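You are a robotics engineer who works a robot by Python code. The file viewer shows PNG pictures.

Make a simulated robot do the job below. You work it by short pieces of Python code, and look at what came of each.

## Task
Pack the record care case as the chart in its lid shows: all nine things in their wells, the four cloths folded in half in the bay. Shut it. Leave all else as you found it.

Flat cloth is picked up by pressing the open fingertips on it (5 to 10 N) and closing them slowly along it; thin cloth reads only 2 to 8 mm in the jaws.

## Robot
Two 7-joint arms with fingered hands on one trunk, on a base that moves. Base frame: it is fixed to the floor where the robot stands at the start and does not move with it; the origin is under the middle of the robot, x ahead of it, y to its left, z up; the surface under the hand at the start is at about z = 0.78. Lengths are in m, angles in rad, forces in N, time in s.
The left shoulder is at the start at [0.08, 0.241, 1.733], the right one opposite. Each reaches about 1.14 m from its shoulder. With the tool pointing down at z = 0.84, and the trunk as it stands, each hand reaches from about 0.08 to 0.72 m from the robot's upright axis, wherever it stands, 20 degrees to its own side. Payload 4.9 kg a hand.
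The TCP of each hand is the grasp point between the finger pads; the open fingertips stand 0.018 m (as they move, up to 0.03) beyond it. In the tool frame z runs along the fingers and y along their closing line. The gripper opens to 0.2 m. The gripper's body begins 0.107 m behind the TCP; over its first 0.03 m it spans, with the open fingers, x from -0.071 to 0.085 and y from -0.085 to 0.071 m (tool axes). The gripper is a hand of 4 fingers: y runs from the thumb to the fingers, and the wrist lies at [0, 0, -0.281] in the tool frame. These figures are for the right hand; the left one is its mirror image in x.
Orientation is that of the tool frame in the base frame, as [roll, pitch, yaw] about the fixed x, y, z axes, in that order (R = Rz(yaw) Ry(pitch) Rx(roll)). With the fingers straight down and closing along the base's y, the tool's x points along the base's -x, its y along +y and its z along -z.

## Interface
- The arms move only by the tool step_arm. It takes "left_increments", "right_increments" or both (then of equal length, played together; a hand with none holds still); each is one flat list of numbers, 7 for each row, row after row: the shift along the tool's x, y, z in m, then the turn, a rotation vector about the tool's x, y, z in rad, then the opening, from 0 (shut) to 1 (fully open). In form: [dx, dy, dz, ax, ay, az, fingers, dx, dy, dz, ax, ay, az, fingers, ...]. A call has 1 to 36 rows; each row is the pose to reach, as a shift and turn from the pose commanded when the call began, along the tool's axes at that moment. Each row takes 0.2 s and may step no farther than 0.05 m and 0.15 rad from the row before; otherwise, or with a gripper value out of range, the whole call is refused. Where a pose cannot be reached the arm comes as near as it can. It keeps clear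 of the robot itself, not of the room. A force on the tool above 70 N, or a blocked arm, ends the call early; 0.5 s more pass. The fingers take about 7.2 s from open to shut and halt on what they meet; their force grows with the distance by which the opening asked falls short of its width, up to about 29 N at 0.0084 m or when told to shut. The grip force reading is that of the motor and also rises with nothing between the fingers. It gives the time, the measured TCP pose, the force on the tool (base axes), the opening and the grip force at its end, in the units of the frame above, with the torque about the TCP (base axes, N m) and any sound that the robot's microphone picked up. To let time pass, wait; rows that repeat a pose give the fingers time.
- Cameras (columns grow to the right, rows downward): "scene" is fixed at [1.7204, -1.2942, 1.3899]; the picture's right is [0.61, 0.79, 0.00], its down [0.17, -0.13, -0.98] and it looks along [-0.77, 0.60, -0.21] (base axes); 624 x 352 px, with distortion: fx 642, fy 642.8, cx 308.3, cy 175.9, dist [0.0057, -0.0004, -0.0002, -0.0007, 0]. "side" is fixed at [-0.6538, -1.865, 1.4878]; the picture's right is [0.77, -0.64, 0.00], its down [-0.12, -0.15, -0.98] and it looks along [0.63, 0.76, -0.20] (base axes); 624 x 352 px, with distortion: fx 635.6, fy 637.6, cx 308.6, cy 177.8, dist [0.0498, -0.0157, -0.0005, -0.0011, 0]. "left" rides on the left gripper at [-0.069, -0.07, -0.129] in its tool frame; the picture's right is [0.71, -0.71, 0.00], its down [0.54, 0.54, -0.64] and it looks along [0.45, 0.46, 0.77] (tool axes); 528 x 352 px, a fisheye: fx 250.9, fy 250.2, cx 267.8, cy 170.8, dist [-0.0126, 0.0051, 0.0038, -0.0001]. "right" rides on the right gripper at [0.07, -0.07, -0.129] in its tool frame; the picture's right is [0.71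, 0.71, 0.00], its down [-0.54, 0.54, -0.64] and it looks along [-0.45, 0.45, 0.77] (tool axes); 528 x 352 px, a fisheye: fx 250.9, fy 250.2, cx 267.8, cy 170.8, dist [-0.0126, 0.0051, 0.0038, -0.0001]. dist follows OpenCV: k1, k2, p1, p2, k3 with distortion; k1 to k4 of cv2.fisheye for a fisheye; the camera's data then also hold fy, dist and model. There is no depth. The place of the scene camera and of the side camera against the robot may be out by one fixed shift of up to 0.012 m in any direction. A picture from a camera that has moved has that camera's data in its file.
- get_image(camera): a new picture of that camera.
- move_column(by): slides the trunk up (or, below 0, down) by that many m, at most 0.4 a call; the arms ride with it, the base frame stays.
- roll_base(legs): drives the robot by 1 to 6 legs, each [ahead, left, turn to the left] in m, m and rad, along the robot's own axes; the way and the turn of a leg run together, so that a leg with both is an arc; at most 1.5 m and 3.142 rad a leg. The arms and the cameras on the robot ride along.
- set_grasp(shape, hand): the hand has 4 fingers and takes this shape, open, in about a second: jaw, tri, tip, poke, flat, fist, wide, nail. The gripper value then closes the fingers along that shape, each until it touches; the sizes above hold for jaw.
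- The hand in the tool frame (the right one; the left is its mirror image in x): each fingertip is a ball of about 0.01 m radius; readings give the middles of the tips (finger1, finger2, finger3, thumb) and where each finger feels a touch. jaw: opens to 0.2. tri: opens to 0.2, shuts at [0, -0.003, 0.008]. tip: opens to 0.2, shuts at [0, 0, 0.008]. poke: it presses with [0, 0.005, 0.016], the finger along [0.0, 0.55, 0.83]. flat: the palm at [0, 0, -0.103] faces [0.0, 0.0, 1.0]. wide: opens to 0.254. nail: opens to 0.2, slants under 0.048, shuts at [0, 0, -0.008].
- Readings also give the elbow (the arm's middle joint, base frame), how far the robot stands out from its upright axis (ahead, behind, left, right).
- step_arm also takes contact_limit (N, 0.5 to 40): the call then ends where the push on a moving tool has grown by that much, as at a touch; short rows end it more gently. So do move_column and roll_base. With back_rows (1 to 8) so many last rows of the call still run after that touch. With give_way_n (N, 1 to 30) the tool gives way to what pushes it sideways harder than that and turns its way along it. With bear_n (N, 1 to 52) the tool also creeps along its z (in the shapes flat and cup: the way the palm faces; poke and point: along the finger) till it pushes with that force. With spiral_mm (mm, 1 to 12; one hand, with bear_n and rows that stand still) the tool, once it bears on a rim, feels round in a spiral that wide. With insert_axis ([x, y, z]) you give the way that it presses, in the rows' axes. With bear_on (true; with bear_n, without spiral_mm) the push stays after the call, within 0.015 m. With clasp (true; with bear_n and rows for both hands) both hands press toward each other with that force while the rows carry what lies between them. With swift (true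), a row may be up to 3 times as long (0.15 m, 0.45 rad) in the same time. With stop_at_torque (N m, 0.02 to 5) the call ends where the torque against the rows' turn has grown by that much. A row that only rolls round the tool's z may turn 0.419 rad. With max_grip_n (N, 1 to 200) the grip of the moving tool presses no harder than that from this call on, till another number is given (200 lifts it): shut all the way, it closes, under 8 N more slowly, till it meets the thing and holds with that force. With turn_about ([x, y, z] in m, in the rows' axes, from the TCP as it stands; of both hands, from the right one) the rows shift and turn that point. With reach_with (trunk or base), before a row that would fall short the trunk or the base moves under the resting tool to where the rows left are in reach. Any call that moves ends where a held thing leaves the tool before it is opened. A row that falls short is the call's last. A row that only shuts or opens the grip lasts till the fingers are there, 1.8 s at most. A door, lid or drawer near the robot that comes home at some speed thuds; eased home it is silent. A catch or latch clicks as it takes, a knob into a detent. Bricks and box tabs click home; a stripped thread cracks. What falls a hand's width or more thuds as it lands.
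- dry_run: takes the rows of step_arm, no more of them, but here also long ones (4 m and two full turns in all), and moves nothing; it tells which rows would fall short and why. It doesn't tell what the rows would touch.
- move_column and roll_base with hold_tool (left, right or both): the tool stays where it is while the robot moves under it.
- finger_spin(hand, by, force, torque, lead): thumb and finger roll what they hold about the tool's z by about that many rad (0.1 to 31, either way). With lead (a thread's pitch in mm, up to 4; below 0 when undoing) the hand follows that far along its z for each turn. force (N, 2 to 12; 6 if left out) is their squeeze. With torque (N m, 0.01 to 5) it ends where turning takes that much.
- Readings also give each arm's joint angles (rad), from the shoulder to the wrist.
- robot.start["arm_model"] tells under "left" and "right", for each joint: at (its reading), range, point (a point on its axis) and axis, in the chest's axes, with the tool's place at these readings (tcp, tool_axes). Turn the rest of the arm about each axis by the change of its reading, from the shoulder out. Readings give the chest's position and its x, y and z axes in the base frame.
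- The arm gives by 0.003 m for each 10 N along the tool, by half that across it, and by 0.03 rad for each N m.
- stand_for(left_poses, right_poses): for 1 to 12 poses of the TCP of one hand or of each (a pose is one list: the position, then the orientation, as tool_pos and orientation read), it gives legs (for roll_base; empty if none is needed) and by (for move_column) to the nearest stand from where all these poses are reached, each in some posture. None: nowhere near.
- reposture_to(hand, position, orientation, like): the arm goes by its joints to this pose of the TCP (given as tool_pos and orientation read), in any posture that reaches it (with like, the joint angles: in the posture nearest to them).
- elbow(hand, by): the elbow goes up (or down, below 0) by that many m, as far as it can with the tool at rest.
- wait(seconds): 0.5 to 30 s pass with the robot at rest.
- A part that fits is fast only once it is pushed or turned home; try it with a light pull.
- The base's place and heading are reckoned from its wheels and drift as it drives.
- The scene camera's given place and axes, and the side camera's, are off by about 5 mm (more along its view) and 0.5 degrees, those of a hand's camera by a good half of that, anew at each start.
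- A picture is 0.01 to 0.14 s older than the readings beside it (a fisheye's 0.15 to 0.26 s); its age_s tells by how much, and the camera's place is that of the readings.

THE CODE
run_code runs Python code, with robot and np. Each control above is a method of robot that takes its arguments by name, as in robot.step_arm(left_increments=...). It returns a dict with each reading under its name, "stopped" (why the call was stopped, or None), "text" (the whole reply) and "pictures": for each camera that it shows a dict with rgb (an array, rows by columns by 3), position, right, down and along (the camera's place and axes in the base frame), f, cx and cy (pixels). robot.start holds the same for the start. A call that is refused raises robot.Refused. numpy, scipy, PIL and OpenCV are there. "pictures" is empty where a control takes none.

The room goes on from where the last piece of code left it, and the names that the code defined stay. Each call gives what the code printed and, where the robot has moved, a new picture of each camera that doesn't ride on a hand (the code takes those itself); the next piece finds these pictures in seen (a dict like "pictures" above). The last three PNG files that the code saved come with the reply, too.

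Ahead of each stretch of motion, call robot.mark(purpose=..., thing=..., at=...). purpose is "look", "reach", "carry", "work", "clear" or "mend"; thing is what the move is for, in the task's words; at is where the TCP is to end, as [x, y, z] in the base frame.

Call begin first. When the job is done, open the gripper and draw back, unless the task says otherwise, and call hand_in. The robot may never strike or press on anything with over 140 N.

Request:
begin()

```text
The code runs in /workdir/runs/start0.
t: 0.0
left_tool_pos: [0.5827, -0.0789, 1.1792]
left_orientation: [3.142, -0.002, -3.142]
left_contact_force: [0.0, 0.0, 0.0]
left_torque: [0.0, 0.0, 0.0]
left_gripper_width: 0.1998
left_grasp_force: 0.1
left_shape: jaw
left_fingertips: [[-0.1105, 0.0002, 0.008], [0.0004, 0.1103, 0.0086], [0.1101, -0.0002, 0.0081], [-0.0001, -0.1098, 0.0088]]
left_joint angles: [-1.435, 0.827, 1.443, 1.632, -0.826, -1.705, 1.477]
left_elbow: [0.166, -0.083, 1.434]
right_tool_pos: [0.3645, -0.5639, 1.1264]
right_orientation: [3.14, -0.002, -3.142]
right_contact_force: [0.0, 0.0, 0.0]
right_torque: [0.0, 0.0, 0.0]
right_gripper_width: 0.1998
right_grasp_force: 0.1
right_shape: jaw
right_fingertips: [[0.109, -0.0001, 0.0078], [0.0001, 0.1086, 0.0083], [-0.1088, 0.0005, 0.0074], [-0.0001, -0.1101, 0.0083]]
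right_joint angles: [-0.997, -0.766, 1.239, 2.002, 0.717, -1.667, -1.614]
right_elbow: [-0.05, -0.515, 1.401]
trunk travel left (down, up): [-0.75, 0.09]
robot x, y, heading: [0.0012, -0.0012, 0.003]
stands out: [0.7, 0.3, 0.33, 0.68]
chest position: [0.0037, -0.0055, 1.7324]
chest axes: [[1.0, 0.0, -0.0022], [0.0, 1.0, 0.0032], [0.0022, -0.0032, 1.0]]
at 0 s; pictures: scene, side
```

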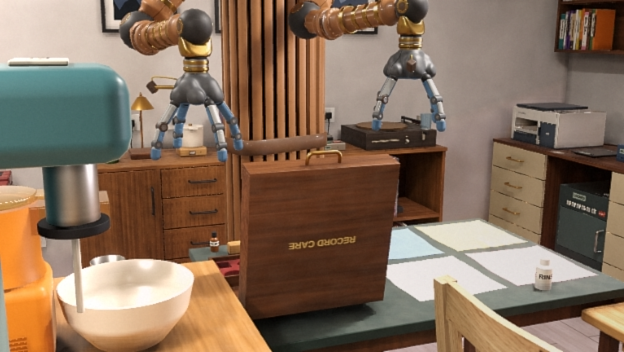

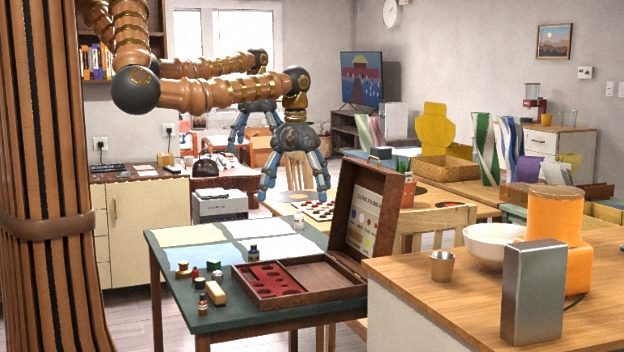

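```python
from PIL import Image
import json
print(robot.start.keys())
def save(p,name,s=2):
    im=Image.fromarray(p['rgb'].astype(np.uint8))
    im=im.resize((im.width*s,im.height*s),Image.LANCZOS); im.save(name)
L=robot.get_image(camera='left'); R=robot.get_image(camera='right')
print(L.keys()); print(L['text'])
pl=L['pictures']['left']; pr=R['pictures']['right']
print({k:v for k,v in pl.items() if k!='rgb'})
print({k:v for k,v in pr.items() if k!='rgb'})
save(pl,'l0.png',3); save(pr,'r0.png',3)
save(robot.start['pictures']['side'],'s0.png',3)
print(robot.start['arm_model'])
```

```text
dict_keys(['stopped', 'text', 't', 'left_tool_pos', 'left_orientation', 'left_contact_force', 'left_torque', 'left_gripper_width', 'left_grasp_force', 'left_shape', 'left_fingertips', 'left_joint angles', 'left_elbow', 'right_tool_pos', 'right_orientation', 'right_contact_force', 'right_torque', 'right_gripper_width', 'right_grasp_force', 'right_shape', 'right_fingertips', 'right_joint angles', 'right_elbow', 'trunk travel left (down, up)', 'robot x, y, heading', 'stands out', 'chest position', 'chest axes', 'pictures', 'arm_model'])
dict_keys(['stopped', 'text', 'taken', 'pictures'])
taken
{'position': array([ 0.652 , -0.1491,  1.309 ]), 'right': array([-0.707 , -0.7072,  0.0014]), 'down': array([-0.5399,  0.541 ,  0.6448]), 'along': array([-0.4568,  0.4551, -0.7644]), 'f': 250.9, 'cx': 267.8, 'cy': 170.8, 'fy': 250.2, 'dist': array([-0.0126,  0.0051,  0.0038, -0.0001]), 'model': 'fisheye', 'age_s': 0.234}
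{'position': array([ 0.2948, -0.6337,  1.2554]), 'right': array([-0.7076,  0.7066,  0.0035]), 'down': array([0.5436, 0.5414, 0.6414]), 'along': array([ 0.4513,  0.4557, -0.7672]), 'f': 250.9, 'cx': 267.8, 'cy': 170.8, 'fy': 250.2, 'dist': array([-0.0126,  0.0051,  0.0038, -0.0001]), 'model': 'fisheye', 'age_s': 0.234}
{'left': {'at': [-1.43431, 0.82676, 1.44286, 1.63153, -0.82519, -1.70519, 1.47655], 'range': [[-1.8675, 1.8675], [-1.15192, 2.16421], [-2.56563, 2.56563], [0.03491, 2.56563], [-2.86234, 2.86234], [-2.00713, 2.00713], [-3.00197, 3.00197]], 'point': [[0.076, 0.2468, 0.1098], [0.0762, 0.2464, -0.0005], [0.0899, 0.1483, -0.091], [0.1628, -0.0785, -0.2982], [0.2998, -0.0961, -0.3078], [0.5766, -0.0697, -0.2694], [0.5769, -0.0701, -0.3394]], 'axis': [[-0.0022, 0.0032, 1.0], [-0.9907, -0.1361, -0.0017], [-0.1016, 0.7311, 0.6747], [-0.0366, -0.6805, 0.7319], [-0.9861, -0.094, -0.1367], [0.0941, -0.9955, 0.0061], [-0.0033, 0.0058, 1.0]], 'slides': [False, False, False, False, False, False, False], 'tcp': [0.5776, -0.0714, -0.5501], 'tool_axes': [[-1.0, 0.0, -0.0033], [0.0, 1.0, -0.0058], [0.0033, -0.0058, -1.0]]}, 'right': {'at': [-0.99728, -0.76637, 1.23901, 2.00277, 0.71681, -1.66749, -1.6146], 'range': [[-1.8675, 1.8675], [-1.15192, 2.16421], [-2.56563, 2.56563], [0.03491, 2.56563], [-2.86234, 2.86234], [-2.00713, 2.00713], [-3.00197, 3.00197]], 'point': [[0.076, -0.2351, 0.1114], [0.0762, -0.2355, 0.0011], [0.026, -0.3139, -0.0955], [-0.0532, -0.5101, -0.3299], [0.08, -0.5432, -0.3478], [0.3591, -0.5552, -0.32], [0.3593, -0.5556, -0.39]], 'axis': [[0.0022, -0.0032, -1.0], [0.8399, -0.5427, 0.0035], [-0.3748, -0.5848, -0.7194], [-0.0975, -0.7468, 0.6578], [0.9942, -0.0428, 0.0988], [-0.0435, -0.999, 0.0054], [0.002, -0.0054, -1.0]], 'slides': [False, False, False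, False, False, False, False], 'tcp': [0.3597, -0.5567, -0.6008], 'tool_axes': [[-1.0, -0.0003, -0.002], [-0.0003, 1.0, -0.0054], [0.002, -0.0054, -1.0]]}}
at 0 s; pictures: l0.png, r0.png, s0.png
```

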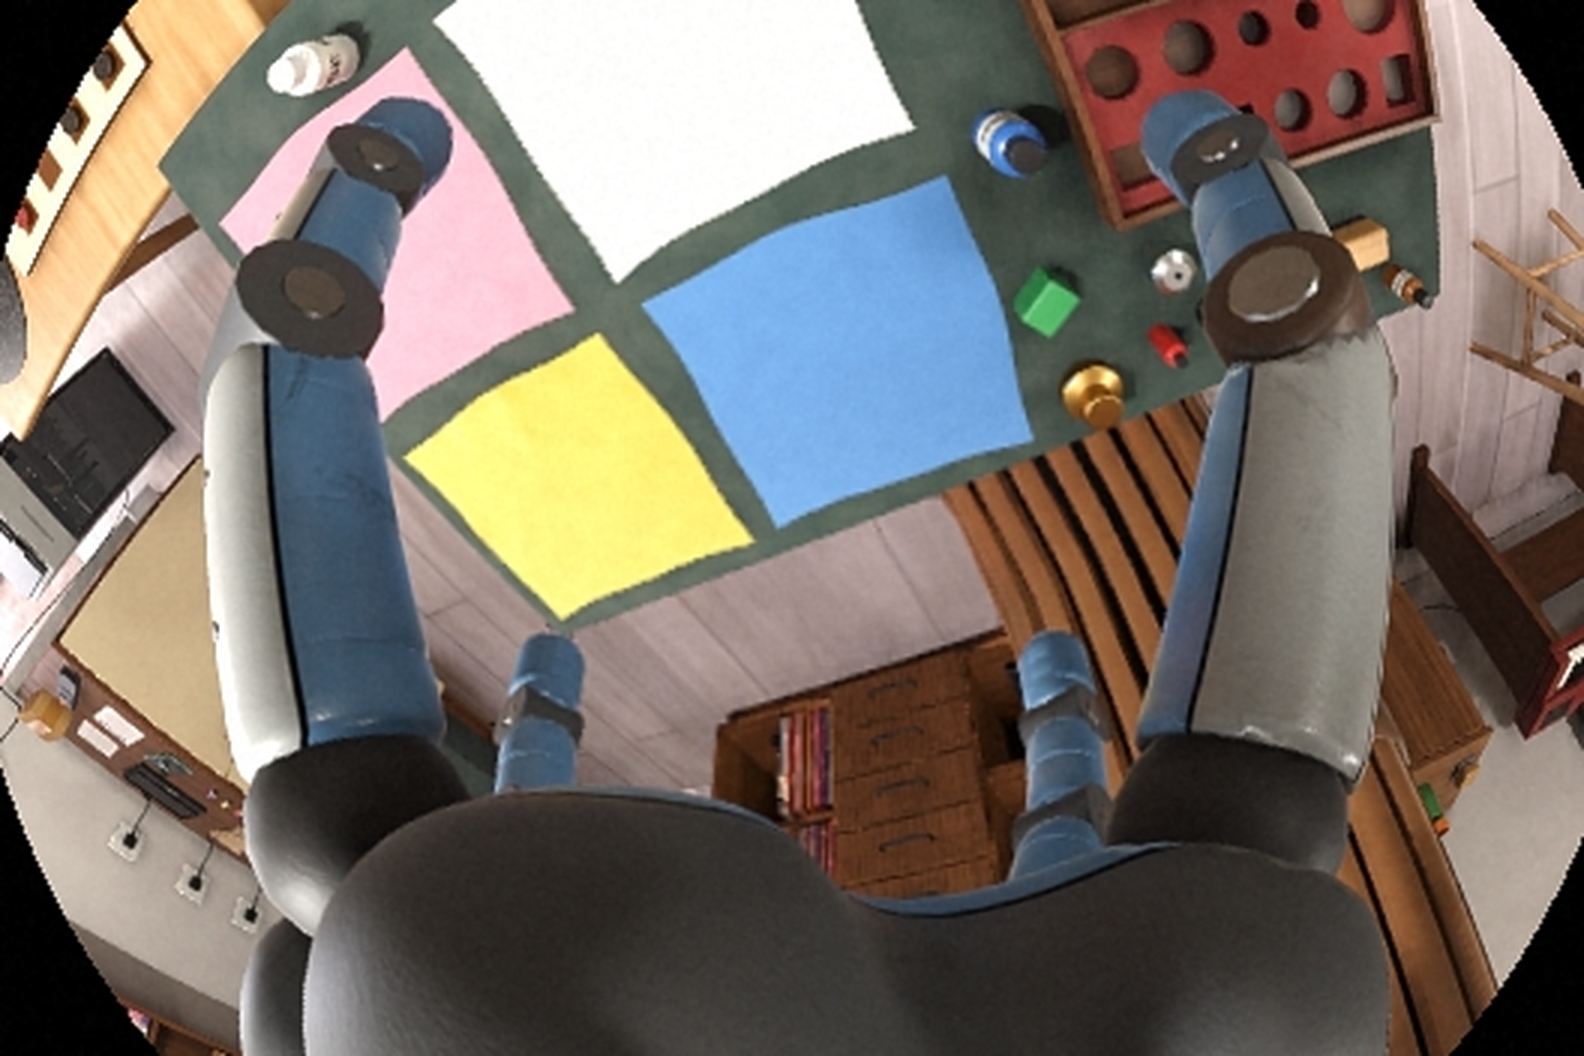

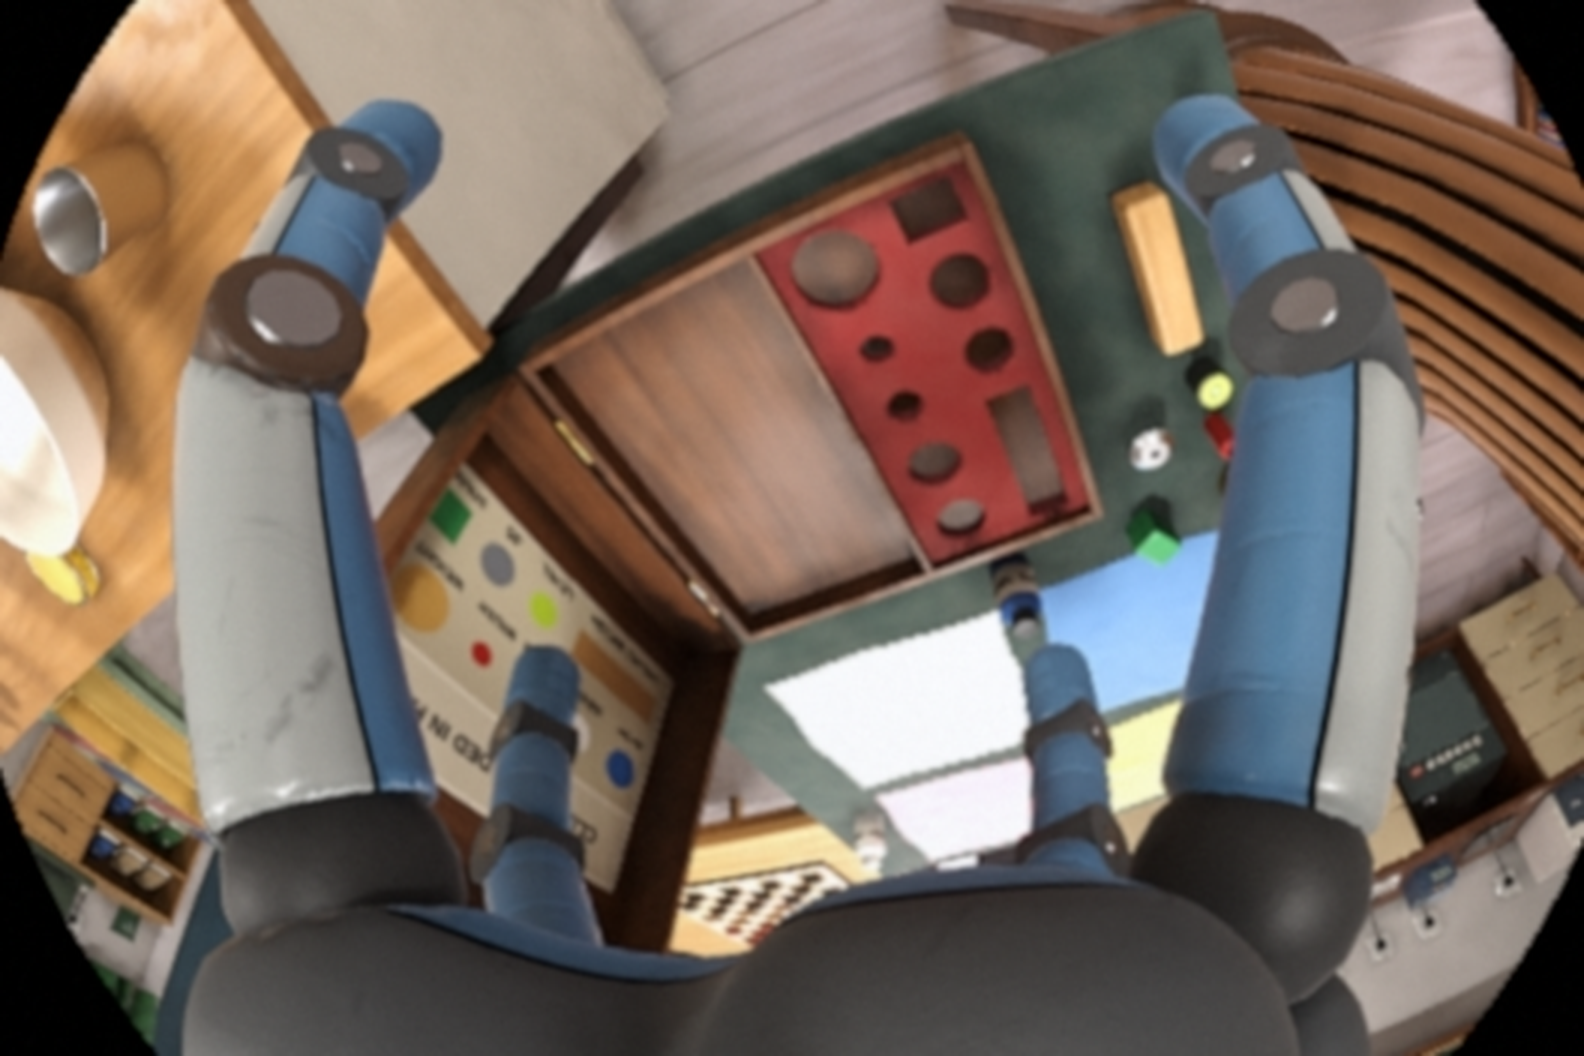

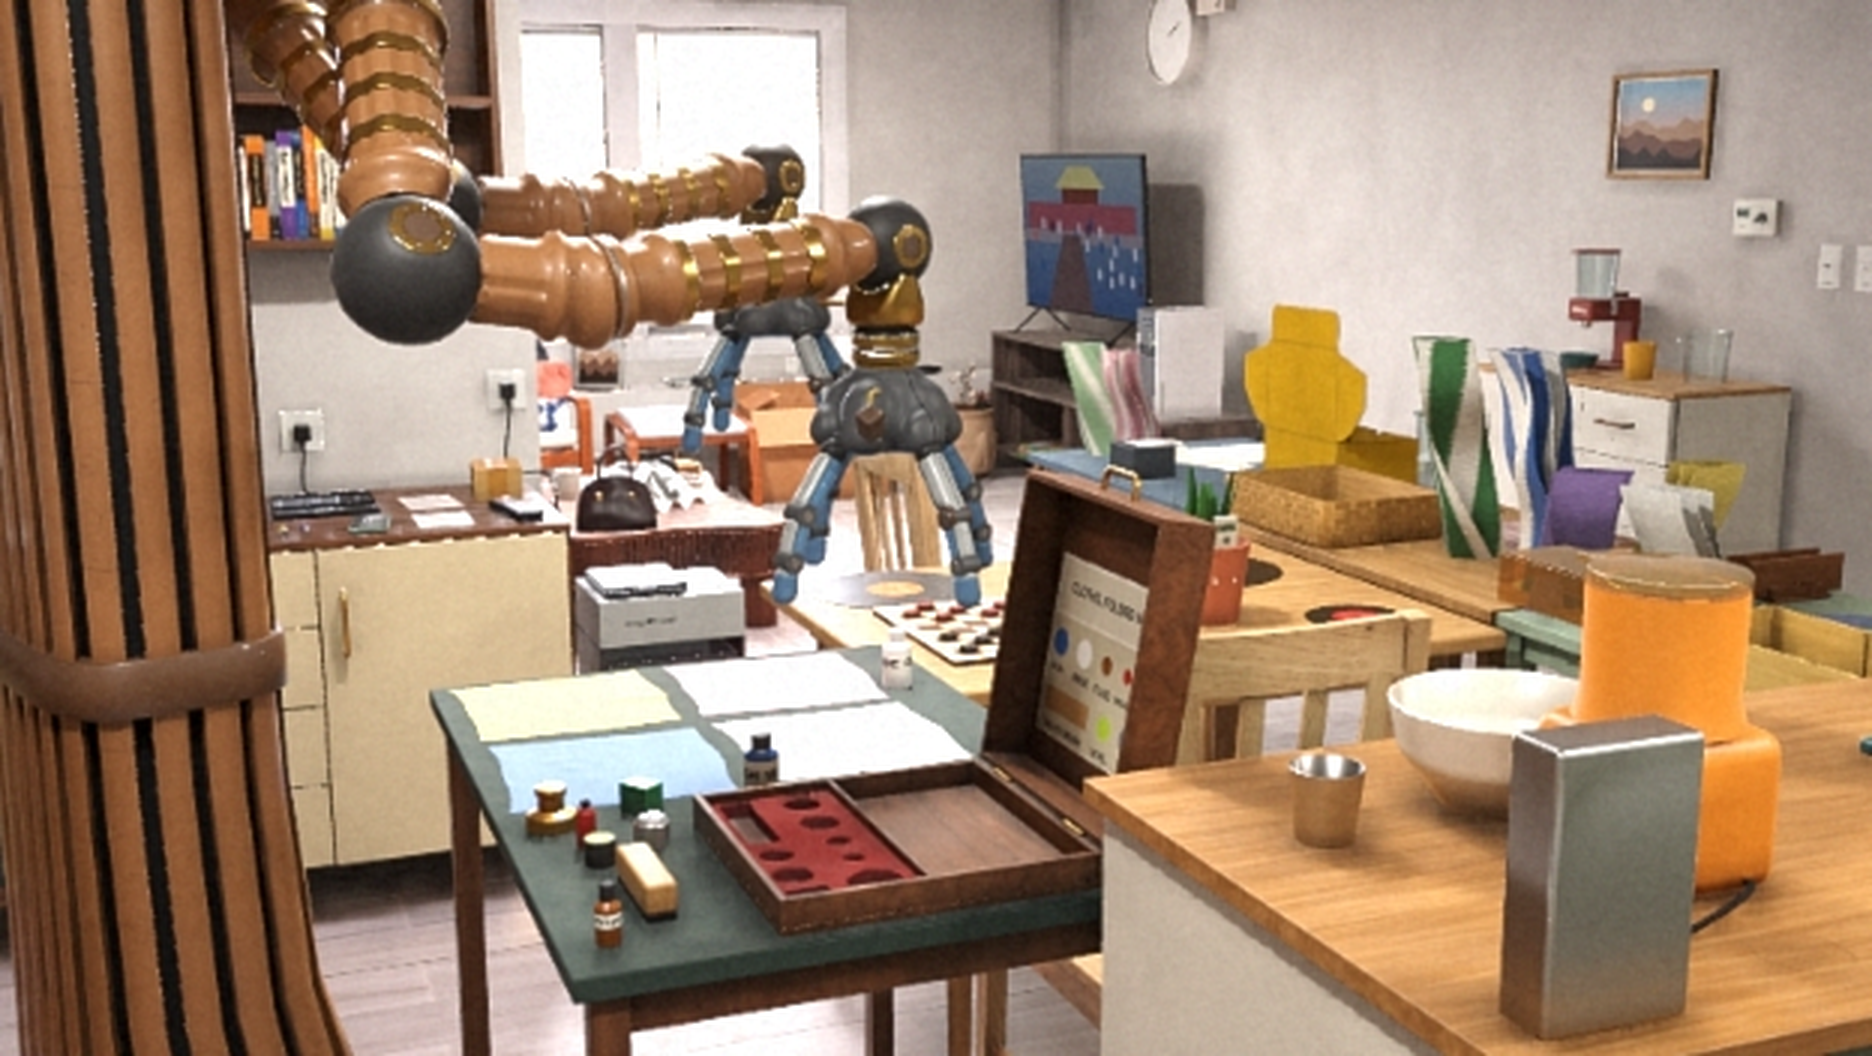

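```python
import cv2
from scipy.spatial.transform import Rotation as Rot
from PIL import ImageDraw
def camR(p): return np.array([p['right'],p['down'],p['along']],float)
def proj(p,P):
    P=np.asarray(P,float); sh=P.shape[:-1]
    X=(P.reshape(-1,3)-p['position'])@camR(p).T
    fx=p['f']; fy=p.get('fy',fx); d=p['dist']
    if p.get('model')=='fisheye':
        r=np.hypot(X[:,0],X[:,1]); th=np.arctan2(r,X[:,2])
        td=th*(1+d[0]*th**2+d[1]*th**4+d[2]*th**6+d[3]*th**8)
        s=td/np.maximum(r,1e-9)
        u=fx*X[:,0]*s+p['cx']; v=fy*X[:,1]*s+p['cy']
    else:
        x=X[:,0]/X[:,2]; y=X[:,1]/X[:,2]; r2=x*x+y*y
        k=1+d[0]*r2+d[1]*r2**2+d[4]*r2**3
        xd=x*k+2*d[2]*x*y+d[3]*(r2+2*x*x); yd=y*k+d[2]*(r2+2*y*y)+2*d[3]*x*y
        u=fx*xd+p['cx']; v=fy*yd+p['cy']
    return np.stack([u,v],-1).reshape(sh+(2,))
def ray(p,u,v):
    K=np.array([[p['f'],0,p['cx']],[0,p.get('fy',p['f']),p['cy']],[0,0,1]],float)
    d=p['dist']
    if p.get('model')=='fisheye':
        x=(u-p['cx'])/K[0,0]; y=(v-p['cy'])/K[1,1]; td=np.hypot(x,y); th=td
        for i in range(20):
            th=td/(1+d[0]*th**2+d[1]*th**4+d[2]*th**6+d[3]*th**8)
        r=np.array([np.sin(th)*x/max(td,1e-9),np.sin(th)*y/max(td,1e-9),np.cos(th)])
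    else:
        q=cv2.undistortPoints(np.array([[[u,v]]],float),K,np.array(d,float))[0,0]
        r=np.array([q[0],q[1],1.]); r/=np.linalg.norm(r)
    return camR(p).T@r
def hit(p,u,v,z):
    r=ray(p,u,v); t=(z-p['position'][2])/r[2]; return p['position']+t*r
def tri(obs):
    A=np.zeros((3,3)); b=np.zeros(3)
    for p,u,v in obs:
        r=ray(p,u,v); M=np.eye(3)-np.outer(r,r); A+=M; b+=M@p['position']
    X=np.linalg.solve(A,b)
    res=[np.linalg.norm(np.cross(ray(p,u,v),X-p['position'])) for p,u,v in obs]
    return X,np.round(res,4)
def ortho(p,z,xr,yr,res=0.001,name=None,grid=0.05,marks=None):
    # picture up = +x, picture left = +y
    xs=np.arange(xr[1],xr[0],-res); ys=np.arange(yr[1],yr[0],-res)
    X,Y=np.meshgrid(xs,ys,indexing='ij')
    uv=proj(p,np.stack([X,Y,np.full_like(X,z)],-1)).astype(np.float32)
    im=cv2.remap(p['rgb'].astype(np.uint8),uv[...,0],uv[...,1],cv2.INTER_CUBIC)
    I=Image.fromarray(im); D=ImageDraw.Draw(I,'RGBA')
    if grid:
        for x in np.arange(np.ceil(xr[0]/grid)*grid,xr[1],grid):
            r=(xr[1]-x)/res; D.line([(0,r),(I.width,r)],fill=(0,255,255,70)); D.text((2,r),f'{x:.2f}',fill=(255,255,0,255))
        for y in np.arange(np.ceil(yr[0]/grid)*grid,yr[1],grid):
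            c=(yr[1]-y)/res; D.line([(c,0),(c,I.height)],fill=(0,255,255,70)); D.text((c+2,2),f'{y:.2f}',fill=(255,255,0,255))
    if marks:
        for m in marks:
            c=(yr[1]-m[1])/res; r=(xr[1]-m[0])/res
            if len(m)>2:
                rr=m[2]/res; D.ellipse([c-rr,r-rr,c+rr,r+rr],outline=(0,255,0,255))
            D.line([(c-4,r),(c+4,r)],fill=(255,0,255,255)); D.line([(c,r-4),(c,r+4)],fill=(255,0,255,255))
    if name: I.save(name)
    return I
def grab(cam,n=1):
    ps=[robot.get_image(camera=cam)['pictures'][cam] for i in range(n)]
    p=dict(ps[-1]); p['rgb']=np.mean([q['rgb'].astype(float) for q in ps],0).round().astype(np.uint8); return p
def crop(p,box,name,s=6,pts=None):
    u0,v0,u1,v1=box
    im=Image.fromarray(p['rgb'][v0:v1,u0:u1].astype(np.uint8)).resize(((u1-u0)*s,(v1-v0)*s),Image.BICUBIC)
    D=ImageDraw.Draw(im,'RGBA')
    for u in range((u0//10+1)*10,u1,10):
        D.line([((u-u0+.5)*s,0),((u-u0+.5)*s,8)],fill=(255,255,0,255)); D.text(((u-u0+.5)*s+2,8),str(u),fill=(255,255,0,255))
    for v in range((v0//10+1)*10,v1,10):
        D.line([(0,(v-v0+.5)*s),(8,(v-v0+.5)*s)],fill=(255,255,0,255)); D.text((10,(v-v0+.5)*s-5),str(v),fill=(255,255,0,255))
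    if pts is not None:
        for q in proj(p,np.array(pts)):
            c=(q[0]-u0+.5)*s; r=(q[1]-v0+.5)*s
            D.ellipse([c-1.5,r-1.5,c+1.5,r+1.5],fill=(0,255,0,255))
    if name: im.save(name)
    return im
pl0=grab('left',6); pr0=grab('right',6); ps0=grab('side',6); pc0=grab('scene',6)
ortho(pl0,0.78,(0.1,0.95),(-0.7,0.65),0.001,'ol.png')
ortho(pr0,0.78,(0.1,0.95),(-0.8,0.3),0.001,'or.png')
crop(ps0,(135,145,415,345),'cs.png',6)
```

```text
at 0 s; pictures: ol.png, or.png, cs.png
```

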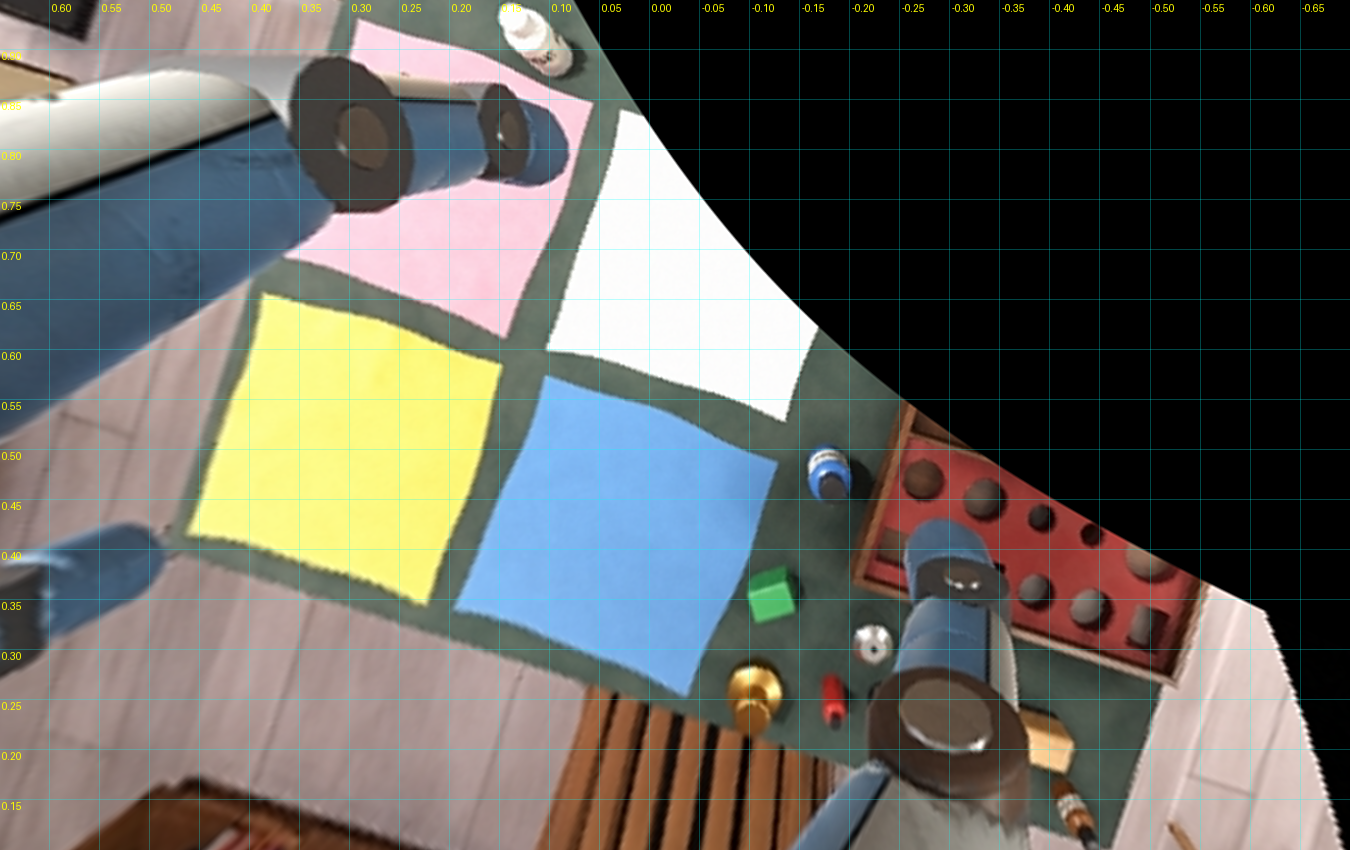

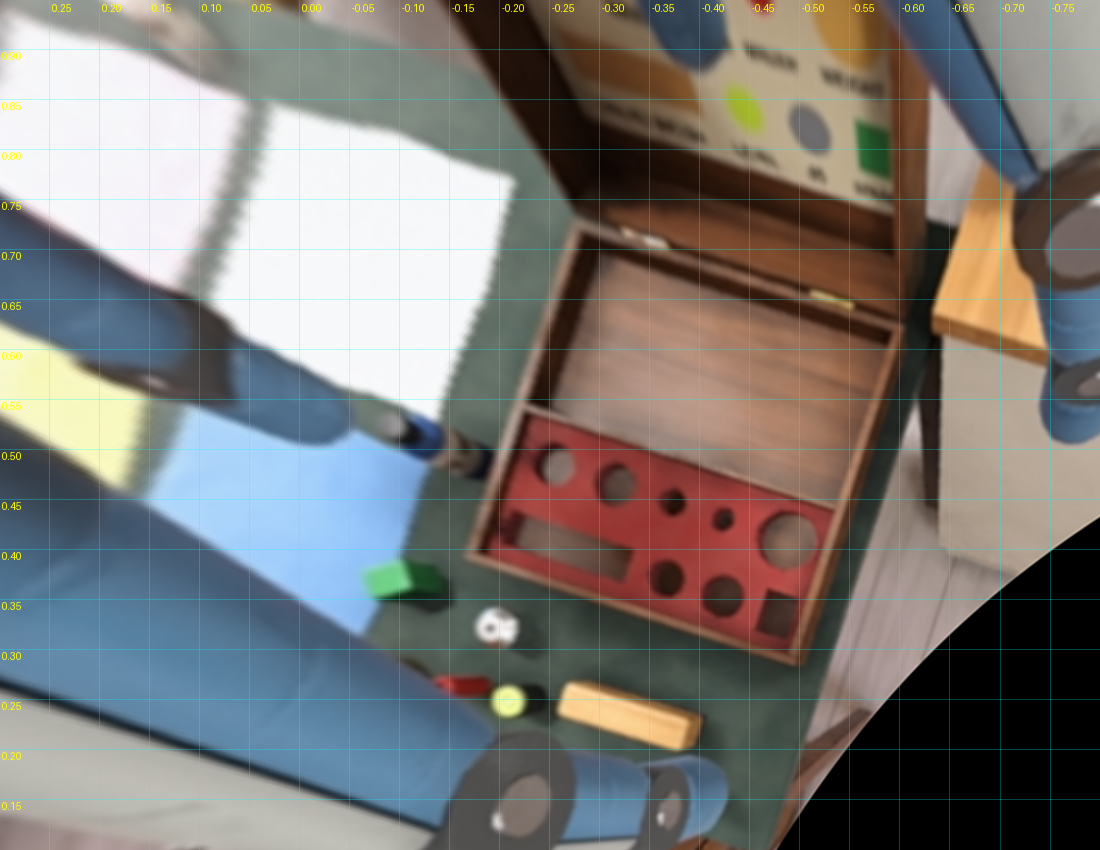

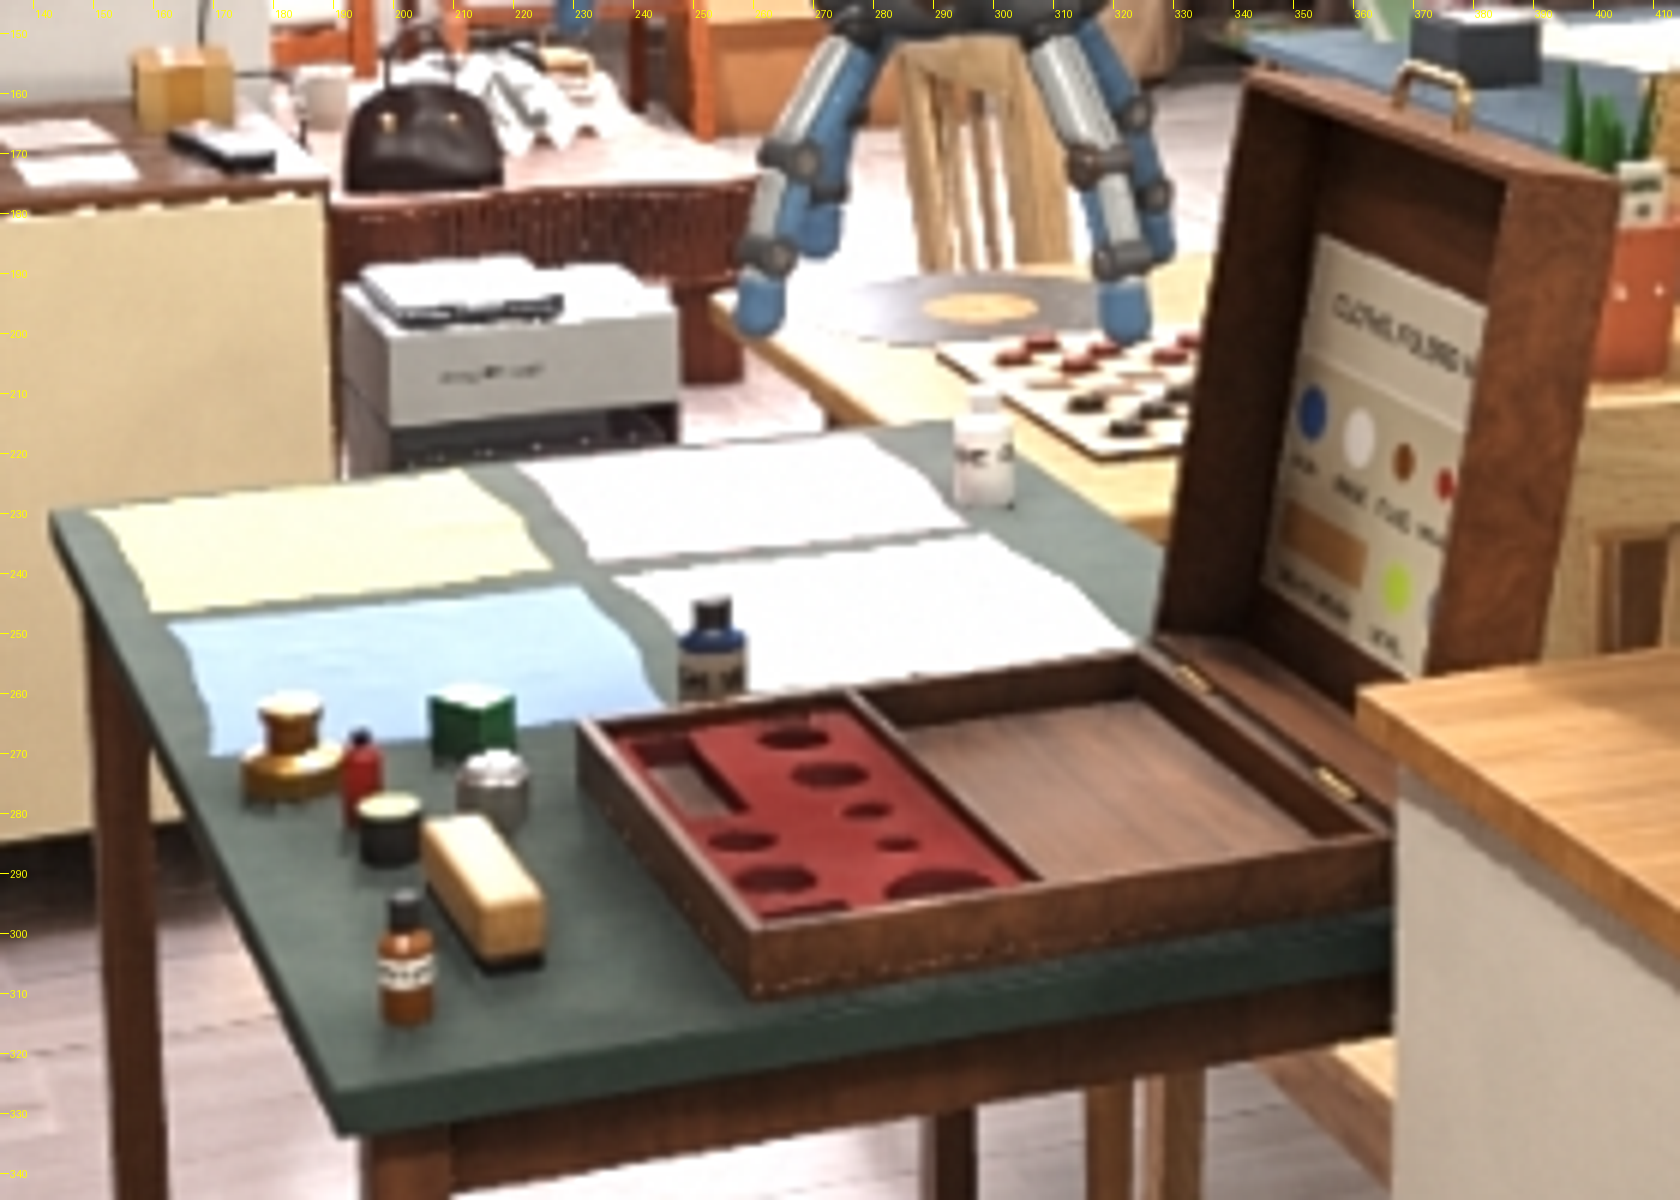

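```python
crop(pl0,(310,0,490,155),'a.png',8)
crop(pr0,(150,30,420,225),'b.png',6)
crop(pc0,(180,135,590,335),'c.png',4)
```

```text
at 0 s; pictures: a.png, b.png, c.png
```

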